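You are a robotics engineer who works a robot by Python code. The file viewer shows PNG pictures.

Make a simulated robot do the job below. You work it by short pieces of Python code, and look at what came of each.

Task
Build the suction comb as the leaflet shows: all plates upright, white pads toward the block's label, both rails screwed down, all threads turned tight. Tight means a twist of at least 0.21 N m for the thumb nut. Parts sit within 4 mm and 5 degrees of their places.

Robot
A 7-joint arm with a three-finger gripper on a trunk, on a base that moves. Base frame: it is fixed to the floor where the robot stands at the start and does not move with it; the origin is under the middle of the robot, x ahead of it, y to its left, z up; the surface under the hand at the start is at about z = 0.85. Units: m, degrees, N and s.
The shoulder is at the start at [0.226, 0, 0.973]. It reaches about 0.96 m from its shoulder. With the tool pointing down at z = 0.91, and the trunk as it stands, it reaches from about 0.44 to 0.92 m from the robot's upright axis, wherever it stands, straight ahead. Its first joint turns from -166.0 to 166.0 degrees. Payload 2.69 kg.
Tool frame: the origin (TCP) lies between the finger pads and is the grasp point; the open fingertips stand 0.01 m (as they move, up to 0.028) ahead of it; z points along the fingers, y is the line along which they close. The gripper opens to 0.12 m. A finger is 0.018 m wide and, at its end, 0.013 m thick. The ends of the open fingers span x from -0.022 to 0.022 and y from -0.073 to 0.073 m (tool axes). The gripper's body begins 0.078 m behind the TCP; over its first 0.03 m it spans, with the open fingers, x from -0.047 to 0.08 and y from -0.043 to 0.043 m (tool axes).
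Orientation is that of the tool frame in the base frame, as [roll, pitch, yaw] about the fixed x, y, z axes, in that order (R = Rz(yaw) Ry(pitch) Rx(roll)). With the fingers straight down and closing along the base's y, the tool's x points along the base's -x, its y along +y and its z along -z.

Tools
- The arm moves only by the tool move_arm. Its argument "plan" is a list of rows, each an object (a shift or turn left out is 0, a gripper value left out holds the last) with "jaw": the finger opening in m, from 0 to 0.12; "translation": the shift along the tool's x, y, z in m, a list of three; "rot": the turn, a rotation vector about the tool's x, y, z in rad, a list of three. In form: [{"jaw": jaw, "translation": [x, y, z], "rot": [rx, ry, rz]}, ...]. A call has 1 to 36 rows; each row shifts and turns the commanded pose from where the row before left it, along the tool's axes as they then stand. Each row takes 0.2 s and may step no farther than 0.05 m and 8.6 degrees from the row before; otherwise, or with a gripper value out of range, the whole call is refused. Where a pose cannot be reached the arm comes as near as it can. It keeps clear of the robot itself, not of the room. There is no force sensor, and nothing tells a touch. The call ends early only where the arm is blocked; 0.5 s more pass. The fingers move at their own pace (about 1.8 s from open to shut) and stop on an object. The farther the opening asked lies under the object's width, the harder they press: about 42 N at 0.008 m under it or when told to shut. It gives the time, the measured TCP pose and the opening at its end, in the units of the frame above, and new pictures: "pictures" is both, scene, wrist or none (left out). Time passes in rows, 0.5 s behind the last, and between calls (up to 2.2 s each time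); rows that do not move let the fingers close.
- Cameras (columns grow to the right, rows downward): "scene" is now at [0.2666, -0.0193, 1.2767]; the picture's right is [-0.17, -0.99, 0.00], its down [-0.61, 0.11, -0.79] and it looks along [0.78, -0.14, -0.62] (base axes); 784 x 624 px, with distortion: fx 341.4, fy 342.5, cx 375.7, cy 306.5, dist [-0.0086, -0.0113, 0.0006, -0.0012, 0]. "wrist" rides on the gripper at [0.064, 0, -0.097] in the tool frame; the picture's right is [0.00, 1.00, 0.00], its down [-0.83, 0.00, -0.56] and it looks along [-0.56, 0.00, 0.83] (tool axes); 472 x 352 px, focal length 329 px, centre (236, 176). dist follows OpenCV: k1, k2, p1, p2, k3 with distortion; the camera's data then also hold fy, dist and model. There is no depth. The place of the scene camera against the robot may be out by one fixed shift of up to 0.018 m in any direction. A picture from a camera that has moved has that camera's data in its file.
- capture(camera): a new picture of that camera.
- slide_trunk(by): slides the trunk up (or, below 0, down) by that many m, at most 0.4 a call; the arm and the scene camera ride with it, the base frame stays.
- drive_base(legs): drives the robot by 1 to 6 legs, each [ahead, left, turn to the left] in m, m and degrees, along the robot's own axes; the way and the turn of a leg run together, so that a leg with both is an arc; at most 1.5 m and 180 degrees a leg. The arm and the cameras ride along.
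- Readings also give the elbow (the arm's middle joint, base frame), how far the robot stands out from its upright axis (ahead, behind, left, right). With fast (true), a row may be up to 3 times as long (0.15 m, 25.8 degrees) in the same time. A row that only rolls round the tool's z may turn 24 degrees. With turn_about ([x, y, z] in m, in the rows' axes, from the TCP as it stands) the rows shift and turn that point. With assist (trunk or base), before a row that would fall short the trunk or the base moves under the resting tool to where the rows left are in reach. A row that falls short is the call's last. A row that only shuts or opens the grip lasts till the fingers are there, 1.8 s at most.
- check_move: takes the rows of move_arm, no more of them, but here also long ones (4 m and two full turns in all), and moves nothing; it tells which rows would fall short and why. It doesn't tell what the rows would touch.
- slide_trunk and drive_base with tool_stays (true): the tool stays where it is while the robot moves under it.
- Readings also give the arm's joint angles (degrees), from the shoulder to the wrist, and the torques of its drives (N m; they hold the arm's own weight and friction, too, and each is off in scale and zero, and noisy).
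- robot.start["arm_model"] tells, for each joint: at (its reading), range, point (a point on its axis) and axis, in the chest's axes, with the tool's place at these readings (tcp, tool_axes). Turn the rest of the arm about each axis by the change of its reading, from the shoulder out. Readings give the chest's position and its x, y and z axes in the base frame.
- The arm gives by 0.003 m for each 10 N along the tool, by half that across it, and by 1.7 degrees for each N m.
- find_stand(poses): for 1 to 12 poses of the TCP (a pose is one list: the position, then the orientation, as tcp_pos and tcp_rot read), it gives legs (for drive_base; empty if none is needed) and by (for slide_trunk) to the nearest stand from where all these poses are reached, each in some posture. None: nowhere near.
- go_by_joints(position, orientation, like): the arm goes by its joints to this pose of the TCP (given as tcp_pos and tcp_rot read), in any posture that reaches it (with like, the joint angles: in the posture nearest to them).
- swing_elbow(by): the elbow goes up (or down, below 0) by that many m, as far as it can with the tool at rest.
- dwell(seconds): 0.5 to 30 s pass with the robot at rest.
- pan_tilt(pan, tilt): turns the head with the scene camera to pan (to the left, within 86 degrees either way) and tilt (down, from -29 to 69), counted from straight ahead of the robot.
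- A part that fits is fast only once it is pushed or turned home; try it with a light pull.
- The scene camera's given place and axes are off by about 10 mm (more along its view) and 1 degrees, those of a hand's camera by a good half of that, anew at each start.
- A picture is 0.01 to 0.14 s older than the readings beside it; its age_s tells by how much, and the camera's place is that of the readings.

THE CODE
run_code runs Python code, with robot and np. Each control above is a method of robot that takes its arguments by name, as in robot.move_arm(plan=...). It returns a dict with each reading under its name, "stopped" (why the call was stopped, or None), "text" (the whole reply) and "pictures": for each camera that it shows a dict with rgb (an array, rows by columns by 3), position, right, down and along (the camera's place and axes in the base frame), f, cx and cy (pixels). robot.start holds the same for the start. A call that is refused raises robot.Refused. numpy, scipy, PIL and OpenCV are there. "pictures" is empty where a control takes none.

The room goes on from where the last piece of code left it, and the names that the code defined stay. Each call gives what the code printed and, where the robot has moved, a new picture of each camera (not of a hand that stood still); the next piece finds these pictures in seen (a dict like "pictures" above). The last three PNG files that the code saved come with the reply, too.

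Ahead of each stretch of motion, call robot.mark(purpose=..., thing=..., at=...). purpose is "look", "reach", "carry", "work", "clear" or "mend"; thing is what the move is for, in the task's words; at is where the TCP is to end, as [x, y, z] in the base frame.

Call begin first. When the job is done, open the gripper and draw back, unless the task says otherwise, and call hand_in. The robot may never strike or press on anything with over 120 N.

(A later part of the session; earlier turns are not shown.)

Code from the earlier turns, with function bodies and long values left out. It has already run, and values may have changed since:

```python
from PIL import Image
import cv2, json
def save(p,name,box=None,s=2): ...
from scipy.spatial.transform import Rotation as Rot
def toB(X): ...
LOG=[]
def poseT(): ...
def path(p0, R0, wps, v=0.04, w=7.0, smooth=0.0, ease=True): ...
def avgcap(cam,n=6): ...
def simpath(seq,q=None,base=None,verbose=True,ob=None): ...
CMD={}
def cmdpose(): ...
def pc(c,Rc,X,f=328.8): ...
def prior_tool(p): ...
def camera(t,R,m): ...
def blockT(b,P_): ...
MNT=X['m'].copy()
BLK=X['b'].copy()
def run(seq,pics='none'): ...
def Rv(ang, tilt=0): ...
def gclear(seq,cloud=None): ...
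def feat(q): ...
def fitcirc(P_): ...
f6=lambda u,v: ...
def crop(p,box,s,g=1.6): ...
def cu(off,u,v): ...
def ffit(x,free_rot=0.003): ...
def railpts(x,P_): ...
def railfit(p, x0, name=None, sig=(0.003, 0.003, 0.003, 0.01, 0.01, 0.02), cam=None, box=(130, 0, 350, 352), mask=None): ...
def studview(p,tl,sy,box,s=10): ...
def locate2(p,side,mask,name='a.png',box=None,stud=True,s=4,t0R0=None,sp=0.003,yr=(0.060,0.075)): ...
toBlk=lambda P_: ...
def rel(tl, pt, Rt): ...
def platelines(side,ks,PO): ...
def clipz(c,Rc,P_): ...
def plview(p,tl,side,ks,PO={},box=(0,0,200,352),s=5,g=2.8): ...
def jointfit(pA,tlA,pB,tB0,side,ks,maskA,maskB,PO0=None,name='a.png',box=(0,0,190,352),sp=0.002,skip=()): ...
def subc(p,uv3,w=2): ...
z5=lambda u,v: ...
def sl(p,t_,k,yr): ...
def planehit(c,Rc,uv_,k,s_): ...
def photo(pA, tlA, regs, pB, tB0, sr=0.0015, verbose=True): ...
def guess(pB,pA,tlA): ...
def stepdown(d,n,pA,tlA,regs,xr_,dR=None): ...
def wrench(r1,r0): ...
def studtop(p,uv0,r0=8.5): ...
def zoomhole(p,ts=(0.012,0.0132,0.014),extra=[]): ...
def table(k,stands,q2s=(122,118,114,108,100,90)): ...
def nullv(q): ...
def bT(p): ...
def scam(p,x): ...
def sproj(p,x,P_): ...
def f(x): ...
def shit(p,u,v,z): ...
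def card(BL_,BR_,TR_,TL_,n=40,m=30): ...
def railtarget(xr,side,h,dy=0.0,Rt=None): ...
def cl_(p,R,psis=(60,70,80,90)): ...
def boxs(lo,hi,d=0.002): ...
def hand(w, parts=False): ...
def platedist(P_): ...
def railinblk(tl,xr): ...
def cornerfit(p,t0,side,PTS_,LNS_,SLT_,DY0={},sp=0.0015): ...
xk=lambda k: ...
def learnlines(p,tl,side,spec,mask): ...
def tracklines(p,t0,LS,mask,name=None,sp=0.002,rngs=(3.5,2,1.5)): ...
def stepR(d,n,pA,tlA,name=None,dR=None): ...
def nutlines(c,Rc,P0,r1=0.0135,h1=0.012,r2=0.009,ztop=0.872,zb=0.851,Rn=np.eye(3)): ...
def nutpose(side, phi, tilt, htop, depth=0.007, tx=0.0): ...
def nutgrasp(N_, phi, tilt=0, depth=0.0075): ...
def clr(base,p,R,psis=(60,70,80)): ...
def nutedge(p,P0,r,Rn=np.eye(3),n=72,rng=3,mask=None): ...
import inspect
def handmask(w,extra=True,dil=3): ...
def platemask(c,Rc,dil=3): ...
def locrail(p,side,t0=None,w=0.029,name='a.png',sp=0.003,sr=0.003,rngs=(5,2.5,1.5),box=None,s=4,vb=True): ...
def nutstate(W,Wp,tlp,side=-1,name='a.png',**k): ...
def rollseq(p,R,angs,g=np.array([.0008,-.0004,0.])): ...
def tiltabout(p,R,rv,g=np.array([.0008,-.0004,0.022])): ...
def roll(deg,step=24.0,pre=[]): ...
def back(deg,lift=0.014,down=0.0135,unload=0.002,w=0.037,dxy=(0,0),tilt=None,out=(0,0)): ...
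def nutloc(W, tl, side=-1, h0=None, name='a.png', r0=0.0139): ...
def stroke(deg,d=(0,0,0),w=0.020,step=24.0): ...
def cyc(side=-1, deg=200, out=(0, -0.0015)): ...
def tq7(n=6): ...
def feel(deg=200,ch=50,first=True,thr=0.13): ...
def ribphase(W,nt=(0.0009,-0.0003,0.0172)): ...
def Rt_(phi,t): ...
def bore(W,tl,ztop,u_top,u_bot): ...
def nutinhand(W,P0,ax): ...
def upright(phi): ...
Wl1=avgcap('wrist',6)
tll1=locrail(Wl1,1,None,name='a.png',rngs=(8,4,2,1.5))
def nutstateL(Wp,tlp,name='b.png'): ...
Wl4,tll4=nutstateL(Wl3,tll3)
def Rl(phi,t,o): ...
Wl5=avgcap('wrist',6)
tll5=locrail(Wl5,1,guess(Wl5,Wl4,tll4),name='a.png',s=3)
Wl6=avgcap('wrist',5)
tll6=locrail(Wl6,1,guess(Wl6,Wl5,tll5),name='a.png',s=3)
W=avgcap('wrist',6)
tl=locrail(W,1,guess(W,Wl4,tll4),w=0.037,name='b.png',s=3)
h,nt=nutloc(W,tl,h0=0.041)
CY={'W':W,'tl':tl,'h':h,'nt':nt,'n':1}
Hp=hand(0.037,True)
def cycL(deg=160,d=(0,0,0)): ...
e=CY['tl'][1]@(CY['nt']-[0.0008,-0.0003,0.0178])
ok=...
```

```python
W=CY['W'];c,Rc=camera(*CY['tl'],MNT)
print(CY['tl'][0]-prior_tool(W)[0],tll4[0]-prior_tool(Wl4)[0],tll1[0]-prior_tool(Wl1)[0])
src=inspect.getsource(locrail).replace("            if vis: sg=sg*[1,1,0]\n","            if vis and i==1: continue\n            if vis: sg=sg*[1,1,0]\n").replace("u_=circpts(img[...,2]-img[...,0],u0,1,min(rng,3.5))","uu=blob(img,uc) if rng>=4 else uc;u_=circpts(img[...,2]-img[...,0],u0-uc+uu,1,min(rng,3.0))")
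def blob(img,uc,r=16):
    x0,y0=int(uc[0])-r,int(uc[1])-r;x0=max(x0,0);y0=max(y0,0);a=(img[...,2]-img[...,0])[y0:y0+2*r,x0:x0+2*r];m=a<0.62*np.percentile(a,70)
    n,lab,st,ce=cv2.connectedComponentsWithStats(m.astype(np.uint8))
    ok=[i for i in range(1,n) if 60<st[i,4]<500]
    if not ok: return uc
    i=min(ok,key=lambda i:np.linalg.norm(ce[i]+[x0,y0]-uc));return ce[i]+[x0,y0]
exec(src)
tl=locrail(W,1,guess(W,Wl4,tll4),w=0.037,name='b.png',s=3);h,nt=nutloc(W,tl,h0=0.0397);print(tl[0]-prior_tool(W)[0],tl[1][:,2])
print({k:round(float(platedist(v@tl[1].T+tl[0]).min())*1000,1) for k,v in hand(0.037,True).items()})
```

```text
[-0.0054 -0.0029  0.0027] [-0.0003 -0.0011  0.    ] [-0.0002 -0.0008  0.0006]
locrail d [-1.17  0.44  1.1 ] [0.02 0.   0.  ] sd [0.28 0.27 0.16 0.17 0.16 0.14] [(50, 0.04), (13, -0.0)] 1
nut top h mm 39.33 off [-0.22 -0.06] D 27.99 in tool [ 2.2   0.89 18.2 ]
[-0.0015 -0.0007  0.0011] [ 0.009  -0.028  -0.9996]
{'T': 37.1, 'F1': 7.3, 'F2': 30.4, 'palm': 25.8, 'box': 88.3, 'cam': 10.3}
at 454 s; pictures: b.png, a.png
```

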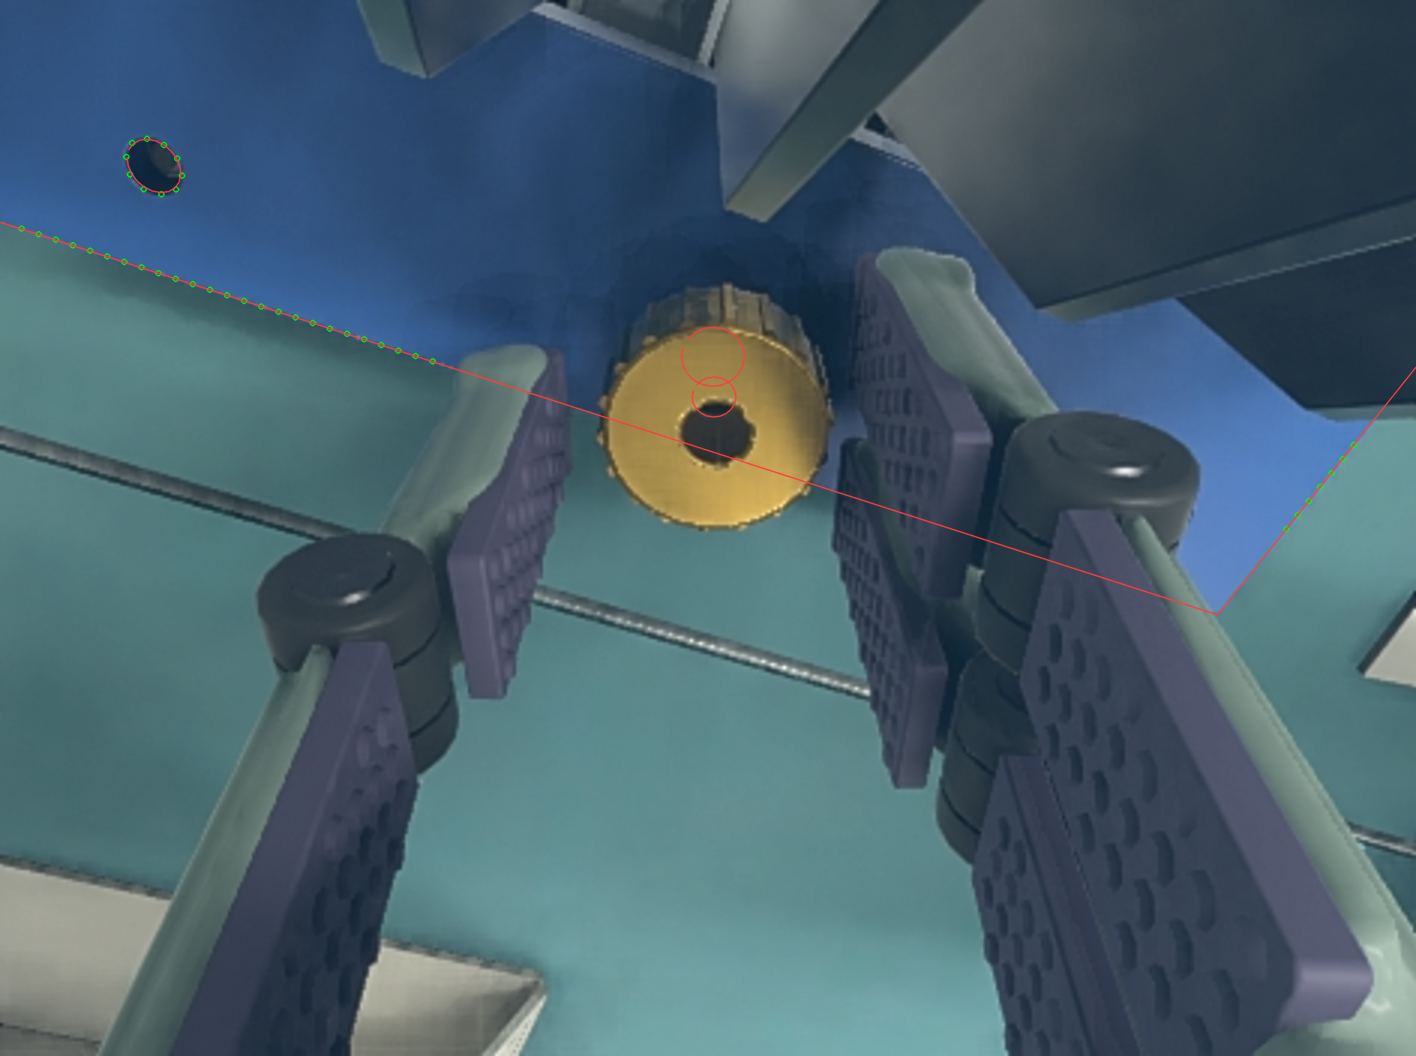

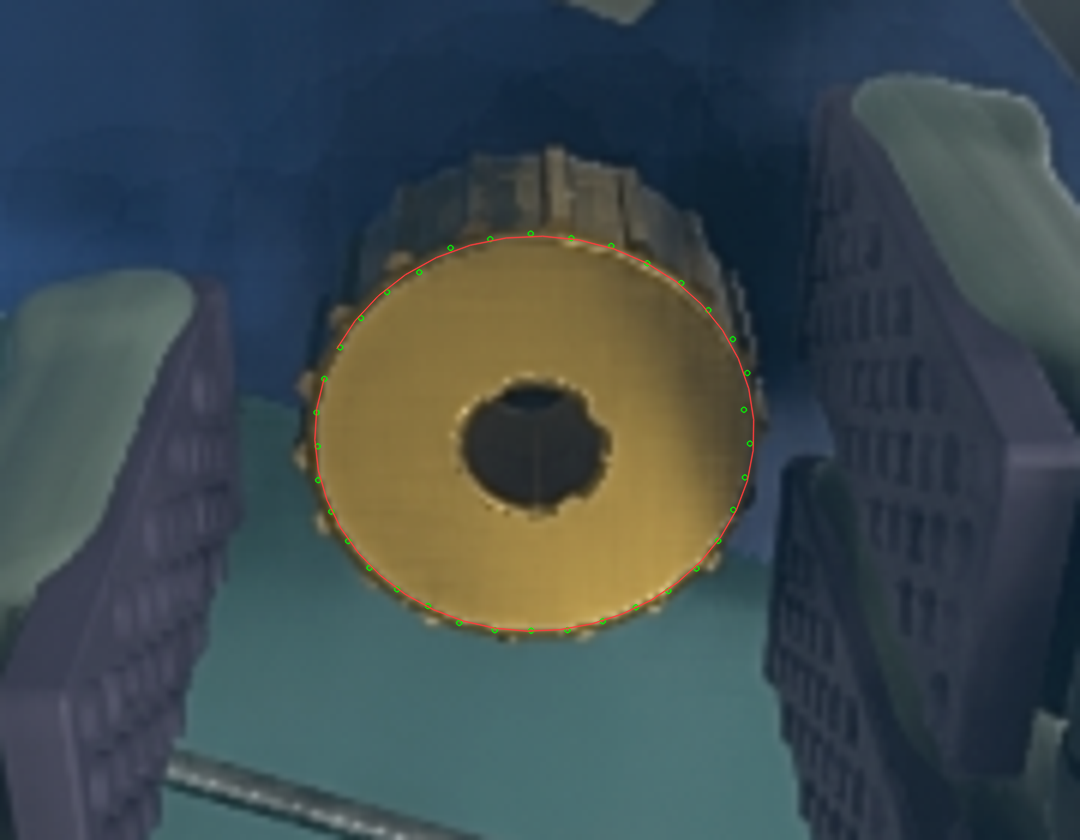

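```python
CY.update(W=W,tl=tl,h=h,nt=nt)
def cycL(deg=160,k=0.0):
    e=CY['tl'][1]@(CY['nt']-[0.0008,-0.0003,0.0175]);d=np.r_[np.clip(k*e[:2],-0.0015,0.0015),-0.0006] if k else np.zeros(3)
    robot.mark(purpose='work',thing='thumb nut',at=[float(x) for x in toB(cmdpose()[0]+d)])
    stroke(deg,d);CY['n']+=1
    tq=LOG[-1]['joint torques'][6];p,R=poseT();lag=np.degrees(Rot.from_matrix(R@CMD['R'].T).as_rotvec())[2]
    print('STROKE',CY['n'],'tq7',tq,'lag',round(lag,2))
    if tq>0.12 or lag>0.35: return False
    e=e-d;e[2]-=0.00125*deg/360;e[:2]=0 if k else np.clip(0.4*e[:2],-0.0006,0.0006);e[2]=np.clip(e[2],-0.0012,0.0003)
    back(deg,unload=0.0,lift=0.013,down=0.013-e[2],out=(0,0.0015),dxy=e[:2])
    W=avgcap('wrist',5);tl=locrail(W,1,guess(W,Wl4,tll4),w=0.037,name=None,vb=True);h,nt=nutloc(W,tl,h0=CY['h']-0.00055,name=None);CY.update(W=W,tl=tl,h=h,nt=nt)
    print('   F1/cam clearance',[round(float(platedist(hand(0.037,True)[n_]@tl[1].T+tl[0]).min())*1000,1) for n_ in ('F1','cam')])
    return abs(nt[1])<0.0025 and abs(nt[0]-0.0008)<0.003
ok=cycL(160,0.6)
for i in range(2):
    if ok: ok=cycL()
```

```text
t 455.8 stop None | p [0.4721 0.8383 0.9382] z [ 0.004 -0.021 -1.   ] y [ 0.772  0.635 -0.01 ] w 0.0293 
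 q [-31.2, 97.9, 77.2, 95.2, 80.5, 100.7, 164.0] tq [-0.93, 17.81, -10.12, -1.72, 0.74, 0.57, 0.03] elb [0.3   1.153 1.096] base [-0.2494  1.0055 -0.9699] chest z 1.0369
 err mm [-1.2 -0.6  2. ] deg [-0.23  0.28 -0.11] [] wrench [-3.44 -0.18 -0.57 -1.14 -0.3   0.08]
STROKE 4 tq7 0.03 lag -0.11
t 458.7 stop None | p [0.4721 0.8394 0.9371] z [ 0.011 -0.016 -1.   ] y [-0.941 -0.338 -0.005] w 0.0374 
 q [-33.0, 110.5, 88.7, 95.6, 69.6, 88.2, 6.8] tq [-0.35, 16.73, -10.25, -2.8, -0.04, 0.0, 0.02] elb [0.281 1.152 1.163] base [-0.2493  1.0055 -0.9699] chest z 1.0385
 err mm [-1.2  0.6  1.5] deg [ 0.07 -0.14  0.21] [] wrench [ 0.62 -0.26 -1.26 -0.31  0.12  0.06]
locrail d [-0.21  1.48  0.97] [ 0.02 -0.03  0.05] sd [0.27 0.27 0.16 0.17 0.16 0.14] [(49, 0.05), (9, -0.02)] 1
nut top h mm 39.01 off [-0.21 -0.05] D 27.83 in tool [ 0.77  0.39 16.08]
   F1/cam clearance [5.7, 7.7]
t 461.5 stop None | p [0.4724 0.839  0.9364] z [ 0.004 -0.019 -1.   ] y [ 0.77   0.638 -0.009] w 0.0289 
 q [-31.6, 98.8, 78.4, 95.5, 79.7, 99.4, 164.0] tq [0.12, 18.47, -11.93, -2.03, 0.12, 0.12, 0.0] elb [0.299 1.153 1.102] base [-0.2493  1.0055 -0.9699] chest z 1.0385
 err mm [-1.   0.1  0.8] deg [-0.08  0.26  0.09] [] wrench [-3.92  2.14 -4.6  -1.04 -0.82  0.06]
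STROKE 5 tq7 0.0 lag 0.09
t 464.5 stop None | p [0.4737 0.8396 0.9364] z [ 0.006 -0.022 -1.   ] y [-0.942 -0.334  0.002] w 0.037 
 q [-32.8, 107.9, 86.5, 95.5, 71.7, 90.4, 6.2] tq [-0.3, 16.86, -10.28, -2.33, -0.03, -0.02, 0.03] elb [0.287 1.154 1.154] base [-0.2493  1.0055 -0.9699] chest z 1.0387
 err mm [0.6 0.8 0.5] deg [-0.25  0.17  0.01] [] wrench [ 0.61 -0.17 -0.74 -0.31  0.15  0.07]
locrail d [-0.19  0.54  1.73] [ 0.03 -0.04  0.04] sd [0.27 0.27 0.16 0.17 0.16 0.14] [(49, 0.08), (8, -0.03)] 1
nut top h mm 38.44 off [-0.04 -0.02] D 27.82 in tool [ 0.06  0.28 16.36]
   F1/cam clearance [5.7, 7.7]
t 467.2 stop None | p [0.4714 0.8394 0.9359] z [ 0.002 -0.019 -1.   ] y [ 0.771  0.636 -0.01 ] w 0.0293 
 q [-31.4, 97.7, 77.5, 95.6, 80.7, 100.5, 163.8] tq [0.12, 18.86, -12.42, -1.7, 0.8, -0.86, 0.0] elb [0.301 1.152 1.093] base [-0.2494  1.0055 -0.9699] chest z 1.0387
 err mm [-1.6  0.6  0. ] deg [-0.07  0.4  -0.01] [] wrench [-3.49  2.07 -3.26 -0.39  0.3   0.04]
STROKE 6 tq7 0.0 lag -0.01
t 470.1 stop None | p [0.4722 0.84   0.9383] z [ 0.007 -0.014 -1.   ] y [-0.942 -0.336 -0.002] w 0.0369 
 q [-33.0, 109.3, 87.4, 95.7, 70.6, 89.5, 6.4] tq [-0.26, 16.63, -10.28, -2.66, -0.04, 0.05, 0.02] elb [0.282 1.154 1.158] base [-0.2493  1.0055 -0.9699] chest z 1.0387
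 err mm [-0.5  1.   2.1] deg [0.19 0.12 0.11] [] wrench [ 0.18  0.06 -1.14 -0.42 -0.    0.07]
locrail d [-0.71  0.8   0.02] [ 0.03 -0.01  0.04] sd [0.28 0.28 0.16 0.17 0.16 0.14] [(49, 0.06), (10, 0.01)] 1
nut top h mm 37.73 off [-0.14 -0.06] D 27.98 in tool [ 1.66 -0.38 18.64]
   F1/cam clearance [5.6, 8.8]
at 470 s; pictures: scene, wrist
```

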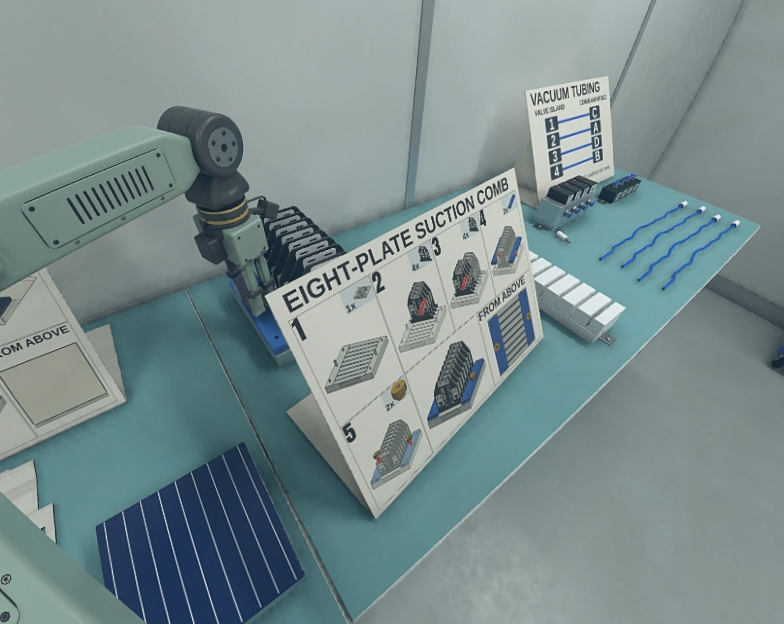

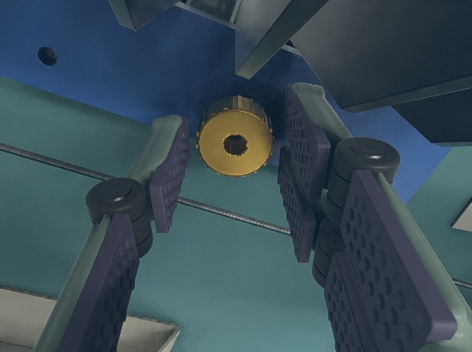

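```python
for i in range(3):
    if ok: ok=cycL()
print(ok)
```

```text
t 472.8 stop None | p [0.4728 0.8394 0.9378] z [ 0.009 -0.024 -1.   ] y [ 0.775  0.632 -0.009] w 0.029 
 q [-31.6, 98.2, 77.6, 95.6, 80.3, 99.9, 164.1] tq [-1.71, 17.48, -9.92, -0.84, 0.12, 1.03, 0.0] elb [0.302 1.153 1.094] base [-0.2494  1.0055 -0.9699] chest z 1.0387
 err mm [0.1 0.4 1.6] deg [-0.39  0.01 -0.31] [] wrench [ 1.57 -3.29  0.01 -0.59  0.12  0.04]
STROKE 7 tq7 0.0 lag -0.31
t 475.8 stop None | p [0.4706 0.8385 0.9384] z [ 0.009 -0.019 -1.   ] y [-0.942 -0.336 -0.002] w 0.037 
 q [-33.1, 110.0, 88.0, 96.0, 70.0, 88.7, 6.5] tq [0.13, 16.35, -10.09, -3.0, -0.01, 0.01, 0.02] elb [0.278 1.154 1.162] base [-0.2493  1.0055 -0.9699] chest z 1.0387
 err mm [-2.2 -0.2  3.4] deg [-0.09  0.02  0.11] [] wrench [-1.49  1.39 -0.95 -0.71 -0.35  0.07]
locrail d [-0.34  1.64  0.94] [ 0.02 -0.02  0.05] sd [0.28 0.27 0.15 0.17 0.16 0.13] [(50, 0.05), (9, 0.0)] 1
nut top h mm 37.2 off [-0.14 -0.05] D 27.88 in tool [ 1.21 -1.51 18.85]
   F1/cam clearance [4.5, 8.7]
t 478.5 stop None | p [0.4724 0.84   0.9365] z [ 0.009 -0.022 -1.   ] y [ 0.771  0.636 -0.007] w 0.0287 
 q [-31.7, 98.6, 78.1, 95.7, 80.0, 99.6, 163.9] tq [0.17, 17.48, -10.57, -0.93, 0.17, -0.08, -0.01] elb [0.296 1.154 1.1  ] base [-0.2493  1.0055 -0.9699] chest z 1.0387
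 err mm [-0.5  1.3  1.5] deg [-0.25 -0.01 -0.01] [] wrench [-0.62  1.27  0.01 -0.66  0.09  0.03]
STROKE 8 tq7 -0.01 lag -0.01
t 481.6 stop None | p [0.4733 0.8399 0.9358] z [ 0.007 -0.02  -1.   ] y [-0.941 -0.338 -0.   ] w 0.0371 
 q [-33.0, 110.1, 88.7, 95.5, 69.7, 88.1, 6.9] tq [0.42, 16.55, -9.91, -3.29, -0.05, 0.11, 0.03] elb [0.28  1.151 1.163] base [-0.2493  1.0055 -0.9699] chest z 1.0387
 err mm [-0.1  1.2  2. ] deg [-0.13  0.11  0.21] [] wrench [-3.19  2.49 -1.24 -1.05 -0.83  0.09]
locrail d [-0.31  0.96  0.07] [ 0.02 -0.01  0.05] sd [0.27 0.26 0.16 0.17 0.16 0.13] [(50, 0.05), (10, -0.0)] 1
nut top h mm 36.73 off [-0.1  -0.04] D 27.8 in tool [ 1.24  0.61 16.46]
   F1/cam clearance [6.4, 6.0]
t 484.3 stop None | p [0.4723 0.8384 0.9345] z [ 0.004 -0.021 -1.   ] y [ 0.771  0.636 -0.01 ] w 0.0288 
 q [-31.8, 98.7, 78.5, 95.9, 79.9, 99.2, 163.8] tq [-0.89, 19.54, -12.48, -1.93, 0.68, -0.01, 0.02] elb [0.297 1.153 1.099] base [-0.2492  1.0055 -0.9699] chest z 1.0386
 err mm [-1.1 -0.3  0.7] deg [-0.23  0.28 -0.01] [] wrench [-2.3  -0.36 -5.23 -0.58  0.14  0.06]
STROKE 9 tq7 0.02 lag -0.01
t 487.3 stop None | p [0.474  0.8396 0.9345] z [ 0.009 -0.015 -1.   ] y [-0.941 -0.338 -0.003] w 0.0366 
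 q [-32.7, 108.6, 86.9, 95.5, 71.4, 90.2, 6.1] tq [-0.12, 17.07, -10.37, -2.51, -0.09, 0.05, 0.02] elb [0.286 1.152 1.152] base [-0.2493  1.0055 -0.9699] chest z 1.0373
 err mm [0.9 1.2 0.4] deg [ 0.13 -0.01  0.21] [] wrench [ 0.29  0.32 -1.49 -0.47 -0.01  0.06]
locrail d [-0.29  0.66  0.87] [ 0.02 -0.02  0.03] sd [0.27 0.26 0.15 0.17 0.16 0.13] [(49, 0.05), (7, 0.01)] 1
nut top h mm 36.17 off [-0.05 -0.03] D 27.88 in tool [ 0.16  0.18 17.43]
   F1/cam clearance [5.4, 6.1]
True
at 487 s; pictures: scene, wrist
```

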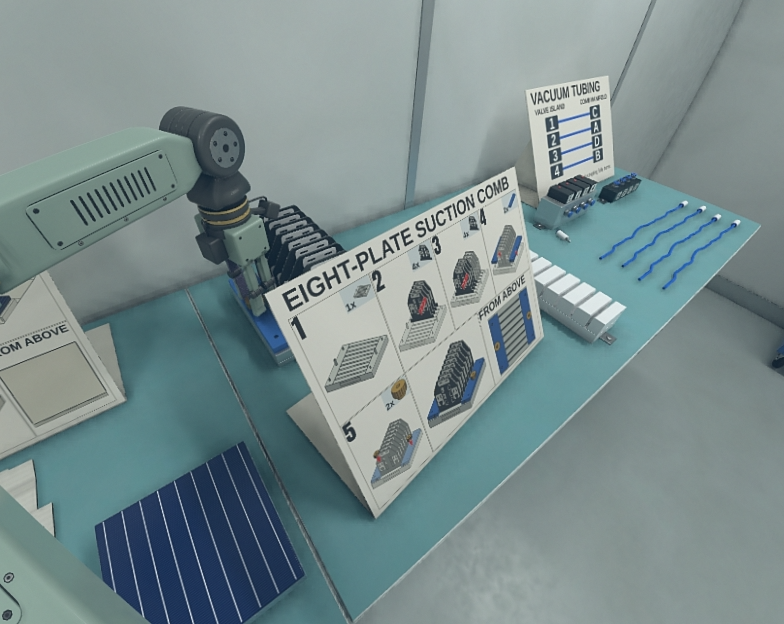

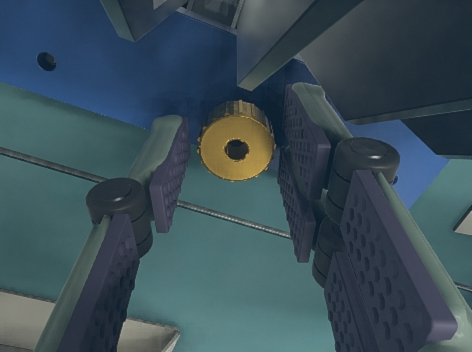

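```python
robot.mark(purpose='work',thing='thumb nut',at=[float(x) for x in toB(cmdpose()[0])])
WT=[CY['W']];print('open',ribphase(CY['W'],(0.0004,0.0001,0.0174)))
stroke(30,(0,0,0),w=0.0,step=15);WT.append(avgcap('wrist',5));print('30',ribphase(WT[-1]))
roll(15,15);WT.append(avgcap('wrist',5));print('45',ribphase(WT[-1]))
roll(15,15);WT.append(avgcap('wrist',5));print('60',ribphase(WT[-1]))
im=Image.new('RGB',(1400,1400))
for i,W in enumerate(WT): im.paste(crop(W,(186,92,286,192),7,1.5),(700*(i%2),700*(i//2)))
im.save('a.png')
```

```text
open [4.4, 3.8, 7.9]
t 489.0 stop None | p [0.4738 0.84   0.9344] z [ 0.012 -0.02  -1.   ] y [-0.984  0.18  -0.016] w 0.0288 
 q [-32.8, 105.9, 84.5, 95.7, 73.6, 92.4, 35.4] tq [-0.22, 17.69, -10.42, -2.74, 0.12, 0.78, 0.15] elb [0.286 1.154 1.137] base [-0.2493  1.0055 -0.9699] chest z 1.0372
 err mm [0.7 1.6 0.3] deg [-0.14 -0.19  0.12] [] wrench [-2.82  0.81 -2.93 -1.31 -0.86  0.21]
30 [3.6, 3.6, 8.6]
t 489.7 stop None | p [0.4738 0.8401 0.9344] z [ 0.008 -0.019 -1.   ] y [-0.906  0.423 -0.016] w 0.0288 
 q [-32.6, 104.8, 83.6, 95.6, 74.6, 93.6, 49.9] tq [-0.31, 17.38, -10.75, -2.37, -0.03, 0.1, 0.22] elb [0.289 1.154 1.132] base [-0.2493  1.0055 -0.9699] chest z 1.0373
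 err mm [0.7 1.7 0.3] deg [-0.1   0.04  0.41] [] wrench [-1.74  0.12 -1.59 -0.46 -0.45  0.27]
45 [1.6, 2.0, -2.5]
t 490.3 stop None | p [0.4726 0.8384 0.9356] z [ 0.003 -0.016 -1.   ] y [-0.764  0.645 -0.012] w 0.0288 
 q [-32.3, 103.7, 82.7, 95.3, 75.3, 94.9, 64.7] tq [-0.13, 17.19, -10.44, -1.82, 0.3, 0.0, 0.31] elb [0.294 1.155 1.127] base [-0.2494  1.0055 -0.9699] chest z 1.0373
 err mm [-0.5  0.   1.5] deg [0.09 0.37 0.31] [] wrench [-1.33  0.13  0.21 -0.49  0.01  0.36]
60 [6.3, -8.5, 6.0]
at 490 s; pictures: scene, wrist, a.png
```

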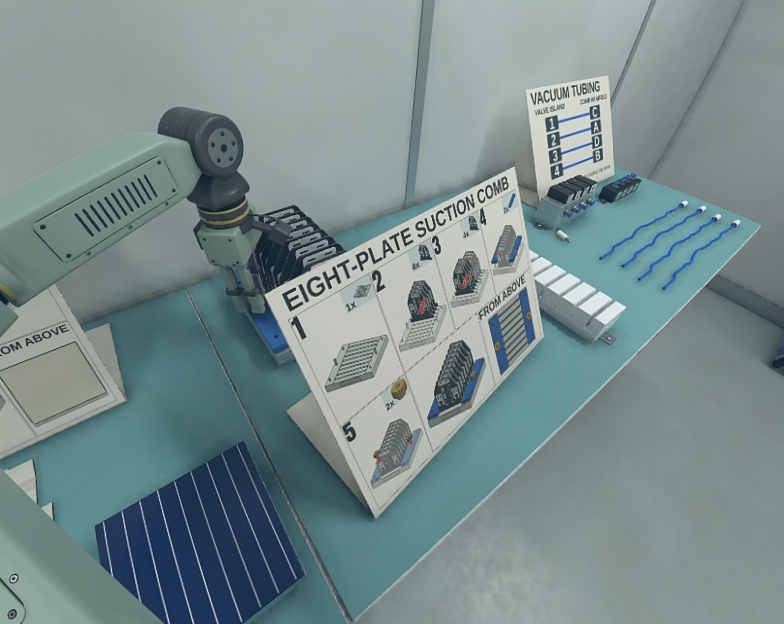

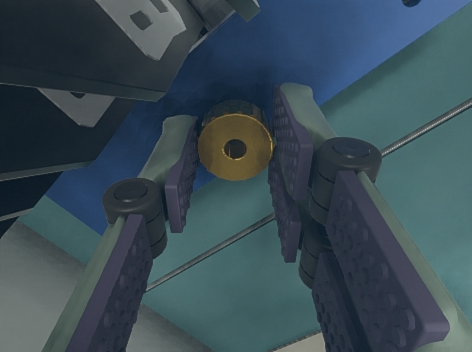

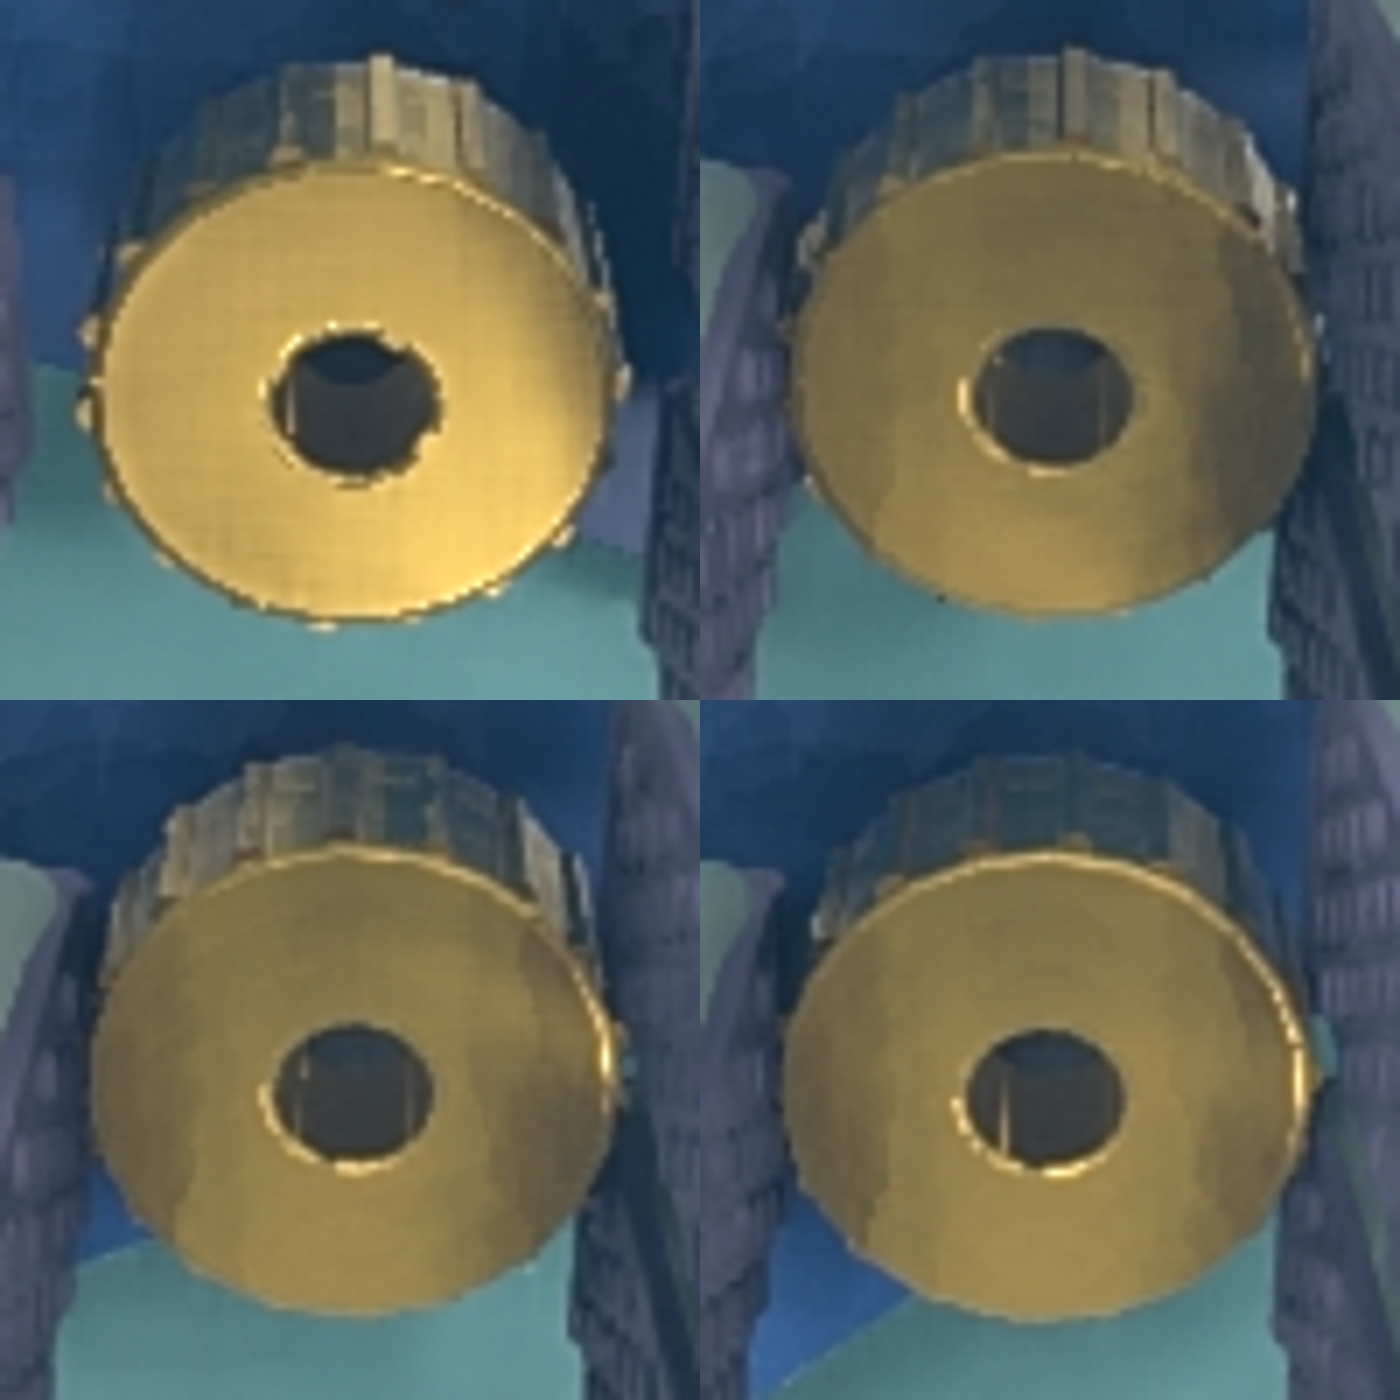

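```python
robot.mark(purpose='work',thing='thumb nut',at=[float(x) for x in toB(cmdpose()[0])])
roll(40,20);WT.append(avgcap('wrist',5));print('100',ribphase(WT[-1]))
roll(60,20);WT.append(avgcap('wrist',5));print('160',ribphase(WT[-1]))
im=Image.new('RGB',(1950,650))
for i,W in enumerate(WT[-3:]): im.paste(crop(W,(186,92,286,192),7,1.6).resize((650,650)),(650*i,0))
im.save('a.png')
```

```text
t 491.1 stop None | p [0.4724 0.8384 0.9357] z [ 0.006 -0.013 -1.   ] y [-0.176  0.984 -0.014] w 0.0288 
 q [-31.9, 101.2, 80.5, 95.4, 77.8, 97.4, 103.8] tq [0.51, 17.26, -11.01, -2.29, 0.21, -0.46, 0.28] elb [0.297 1.155 1.11 ] base [-0.2494  1.0055 -0.9699] chest z 1.0373
 err mm [-0.7  0.   1.6] deg [0.25 0.18 0.6 ] [] wrench [-5.03  2.65 -0.67 -0.63 -0.75  0.34]
100 [-5.7, -3.5, -4.2]
t 492.3 stop None | p [0.4724 0.8387 0.9359] z [ 0.006 -0.013 -1.   ] y [ 0.765  0.644 -0.003] w 0.0288 
 q [-31.3, 98.2, 77.7, 95.4, 80.5, 100.5, 163.4] tq [0.67, 18.54, -10.86, -1.75, 0.59, -0.69, 0.33] elb [0.299 1.151 1.092] base [-0.2493  1.0056 -0.9699] chest z 1.0373
 err mm [-0.7  0.3  1.8] deg [0.26 0.16 0.59] [] wrench [-5.63  3.39 -1.13 -0.84 -0.38  0.38]
160 [-3.2, 1.7, -3.9]
at 492 s; pictures: scene, wrist, a.png
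```

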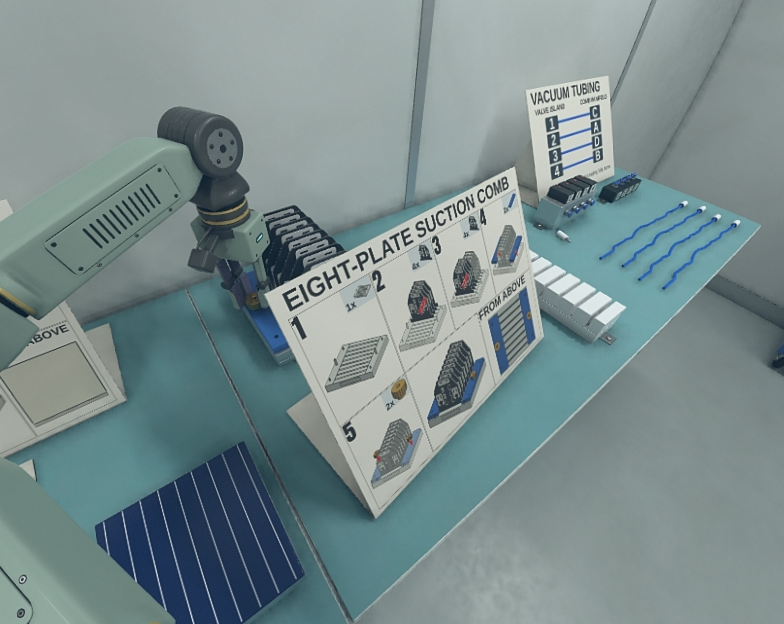

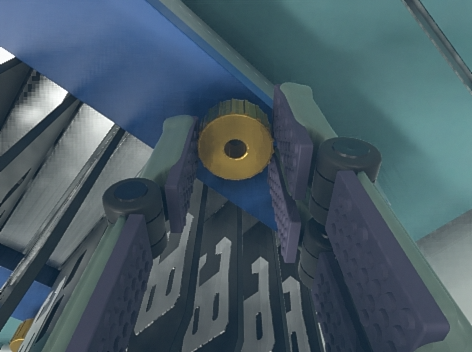

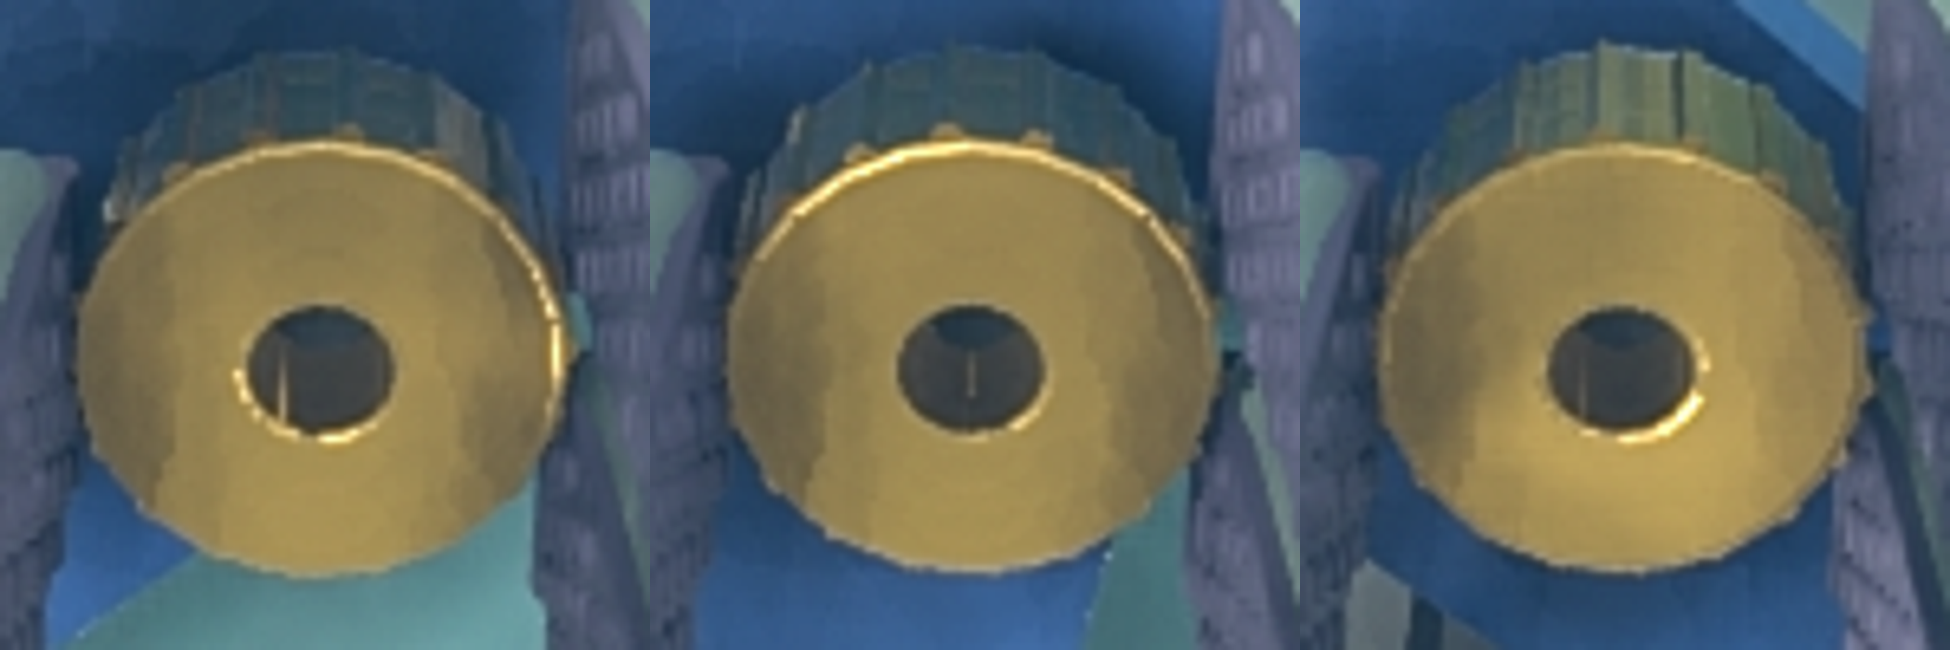

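```python
p0,R0=cmdpose();tlf=locrail(WT[-1],1,guess(WT[-1],Wl6,tll6),name=None);off=tlf[0]-p0;off[0]=-0.001;print(off)
pe=np.array([0.40,0.875,1.16]);Re=Rv(48)
wps=[(p0+[0,0.002,0.035],R0),(np.array([0.462,0.865,1.04]),Rv(44)),(pe,Re)]
sq=path(p0,R0,wps,v=0.035,w=7.0,smooth=0.8);sq=[(s[0],s[1],0.12 if s[0][2]>1.045 else None) for s in sq]
simpath(sq);print([round(float(platedist(hand(0.037 if s[2] is None else 0.12)@s[1].T+s[0]+off).min()),3) for s in sq],gclear(sq))
c,Rc=camera(pe,Re,MNT);print(pc(c,Rc,blockT(BLK,[[0,0.1,.036],[0,-.1,.036],[0,0,.13],[-.1,-.11,0],[.1,.11,0],[-.1,.11,0],[.1,-.11,0]])).round(0))
```

```text
locrail d [0.   0.22 0.22] [ 0.   -0.01 -0.36] sd [3.   0.18 0.3  0.17 0.16 0.13] [(48, 0.0), (37, 0.0)] 0
[-0.001   0.0001  0.003 ]
0 [0.473 0.839 0.949] [-31.  99.  77.  94.  80. 101. 164.] err 0.0000 E [0.299 1.15  1.101] [0.164 0.168 0.13  0.161]
1 [0.471 0.845 0.979] [-31. 101.  75.  93.  78. 104. 164.] err 0.0000 E [0.295 1.15  1.116] [0.165 0.177 0.135 0.163]
2 [0.467 0.854 1.008] [-32. 104.  73.  92.  75. 106. 163.] err 0.0000 E [0.29  1.152 1.131] [0.168 0.188 0.143 0.167]
3 [0.46  0.862 1.037] [-33. 106.  70.  91.  73. 108. 162.] err 0.0000 E [0.284 1.154 1.146] [0.171 0.2   0.152 0.173]
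4 [0.449 0.867 1.064] [-33. 108.  68.  90.  70. 111. 160.] err 0.0000 E [0.278 1.155 1.161] [0.173 0.212 0.159 0.176]
5 [0.435 0.869 1.092] [-34. 110.  66.  90.  68. 113. 158.] err 0.0000 E [0.272 1.155 1.175] [0.176 0.223 0.167 0.181]
6 [0.421 0.872 1.119] [-34. 113.  64.  89.  65. 115. 157.] err 0.0000 E [0.265 1.154 1.19 ] [0.178 0.224 0.176 0.189]
7 [0.407 0.874 1.146] [-36. 117.  63.  88.  61. 115. 156.] err 0.0000 E [0.251 1.154 1.213] [0.182 0.229 0.19  0.201]
8 [0.4   0.875 1.16 ] [-36. 119.  63.  87.  59. 115. 156.] err 0.0000 E [0.243 1.154 1.225] [0.185 0.233 0.198 0.208]
[0.013, 0.018, 0.034, 0.054, 0.047, 0.061, 0.084, 0.112, 0.127] 0.1156974444890036
[[254. 111.]
 [135. 206.]
 [178. 215.]
 [ 76. 147.]
 [307. 150.]
 [198.  23.]
 [188. 233.]]
at 492 s; pictures: none, as the robot has not moved
```

```python
pe=np.array([0.39,0.86,1.15]);Re=Rt_(46,5)
wps=[(p0+[0,0.002,0.035],R0),(np.array([0.460,0.86,1.04]),Rt_(43,1.5)),(pe,Re)]
sq=path(p0,R0,wps,v=0.035,w=7.0,smooth=0.8);sq=[(s[0],s[1],0.12 if s[0][2]>1.045 else None) for s in sq]
q,mc,me=simpath(sq,verbose=False);cl=[round(float(platedist(hand(0.037 if s[2] is None else 0.12)@s[1].T+s[0]+off).min()),3) for s in sq];print(q.round(0),mc,cl,gclear(sq))
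assert min(cl)>0.01 and gclear(sq)>0.05
robot.mark(purpose='clear',thing='thumb nut',at=[float(x) for x in toB(pe)])
run([(p0,R0,0.037)]+sq+[(pe,Re,0.12)])
Wf=avgcap('wrist',8);Sf=avgcap('scene',8)
save(np.clip(Wf['rgb']*1.4,0,255).astype(np.uint8),'w.png',s=4);save(Sf,'s.png',box=(200,150,580,530),s=5)
```

```text
[-34. 122.  68.  86.  55. 115. 157.] 0.13010348429091395 [0.013, 0.019, 0.037, 0.033, 0.047, 0.071, 0.103, 0.119] 0.10224661727537711
t 494.9 stop None | p [0.3872 0.8614 1.1498] z [-0.06   0.061 -0.996] y [0.694 0.72  0.002] w 0.1197 
 q [-34.0, 121.9, 67.3, 87.1, 54.9, 115.4, 156.7] tq [0.52, 14.26, -7.87, -4.28, -0.12, 0.35, 0.02] elb [0.244 1.138 1.237] base [-0.2493  1.0055 -0.9699] chest z 1.0365
 err mm [-2.8  1.4 -0.2] deg [ 0.   -0.14  0.02] rows 10 []
at 495 s; pictures: scene, wrist, w.png, s.png
```

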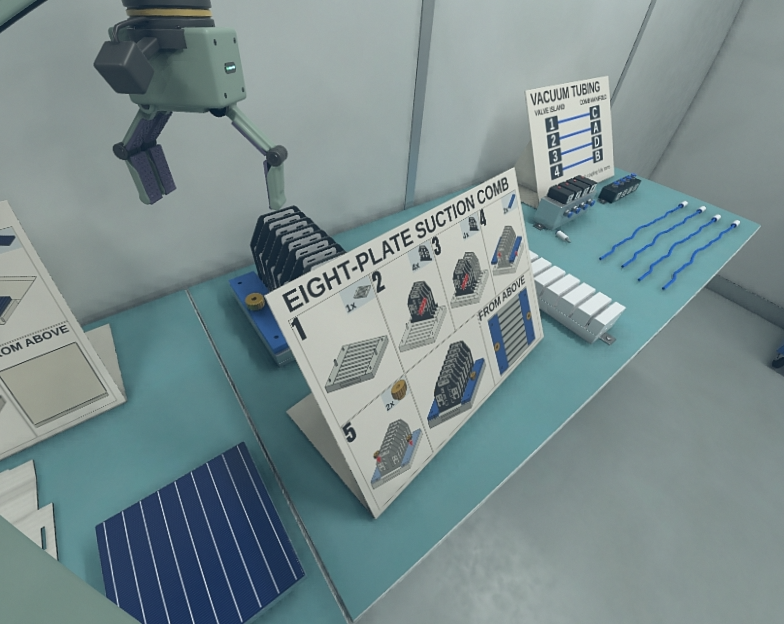

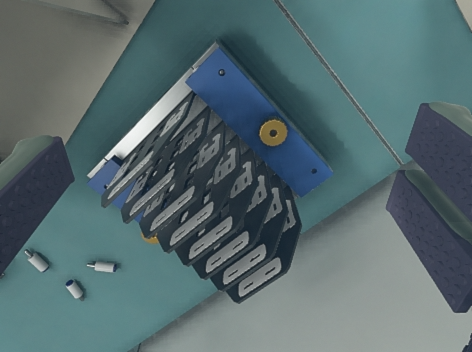

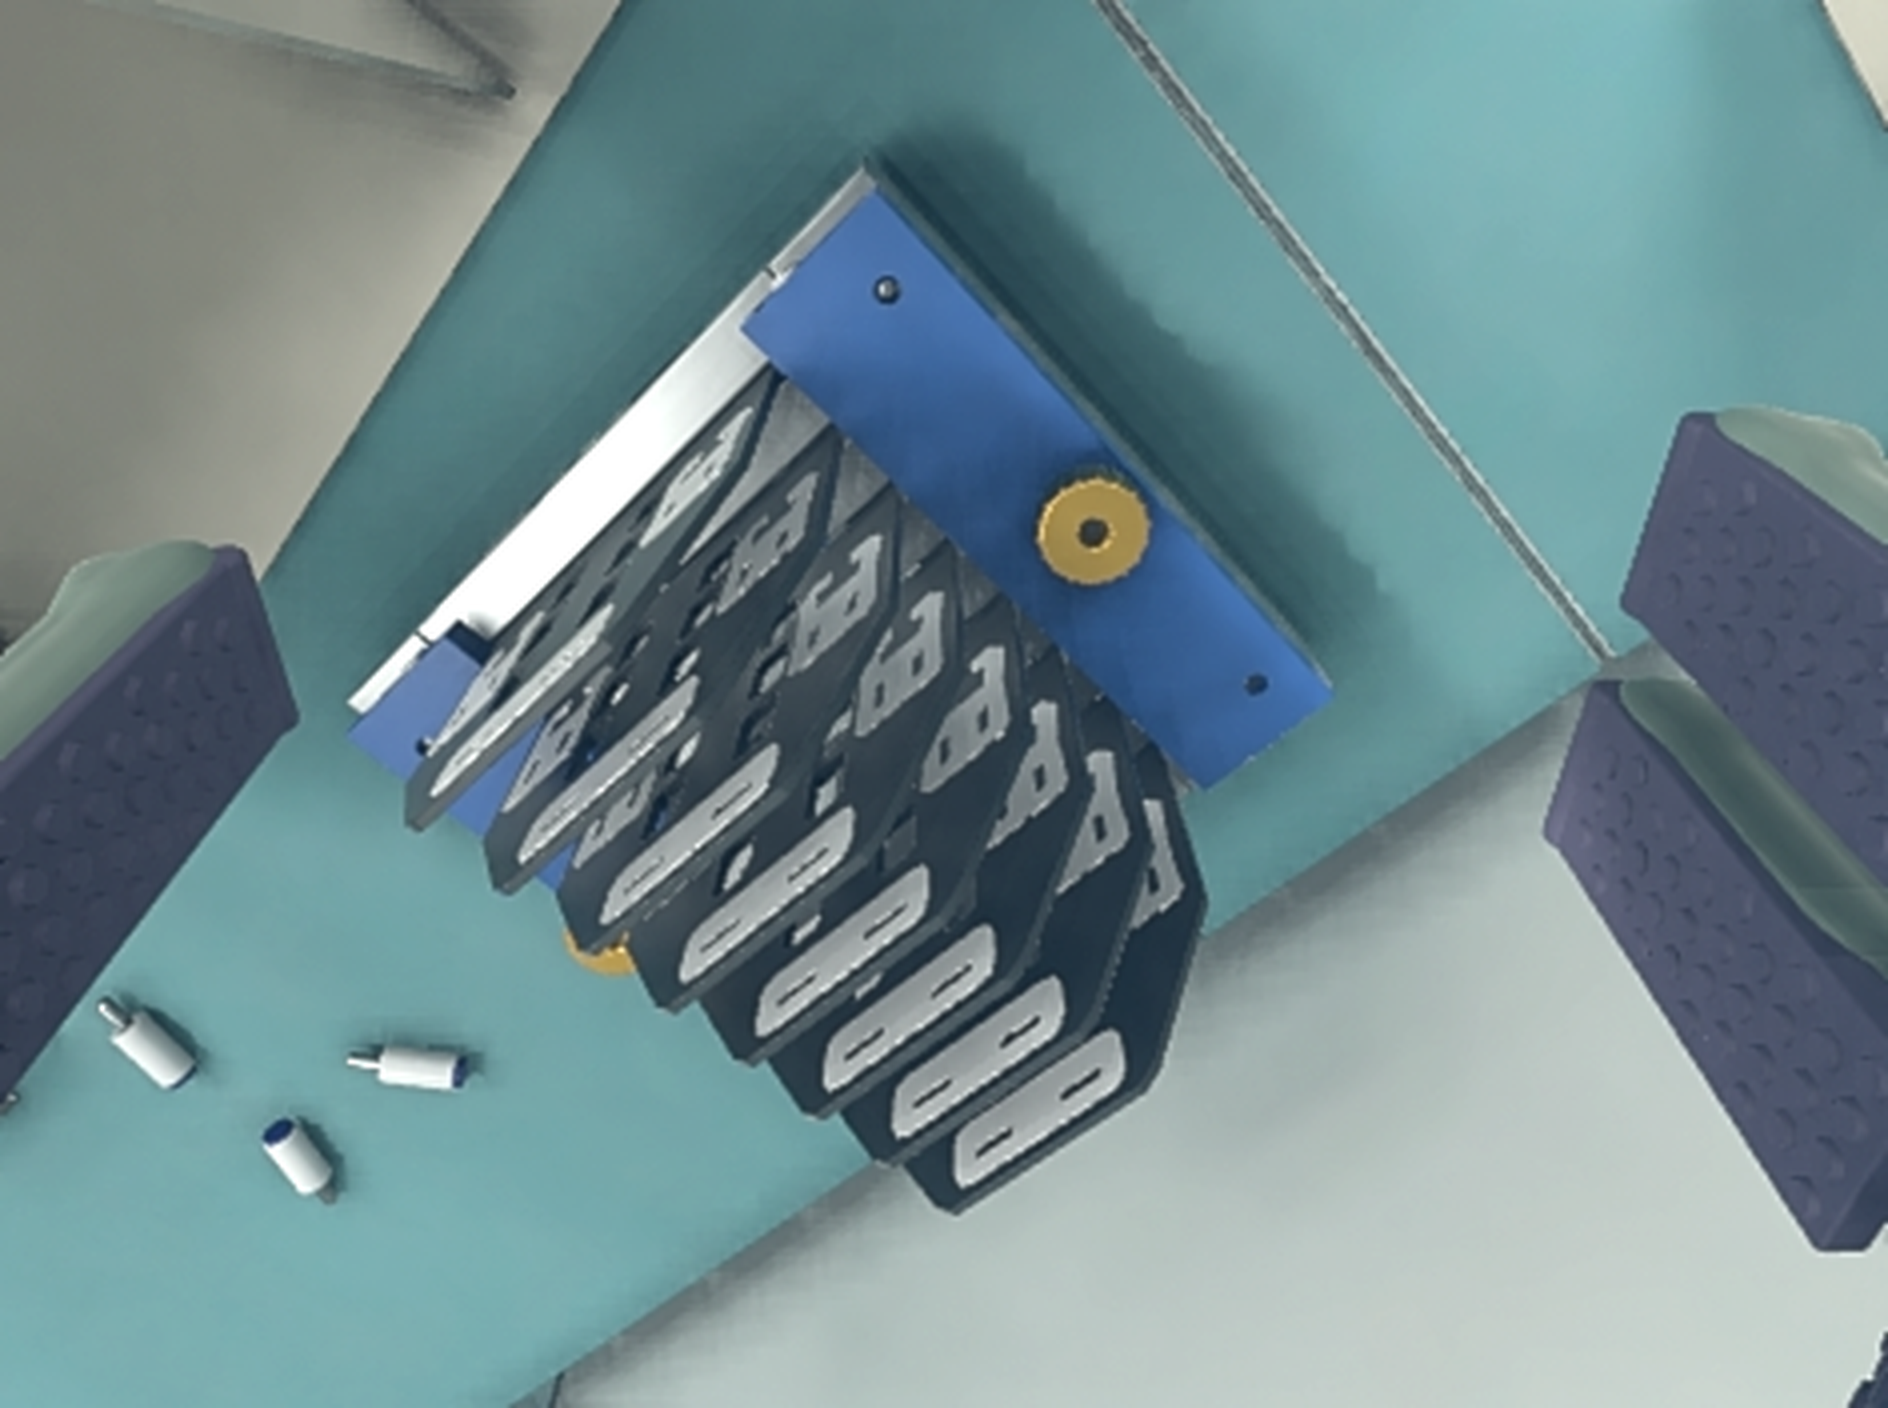

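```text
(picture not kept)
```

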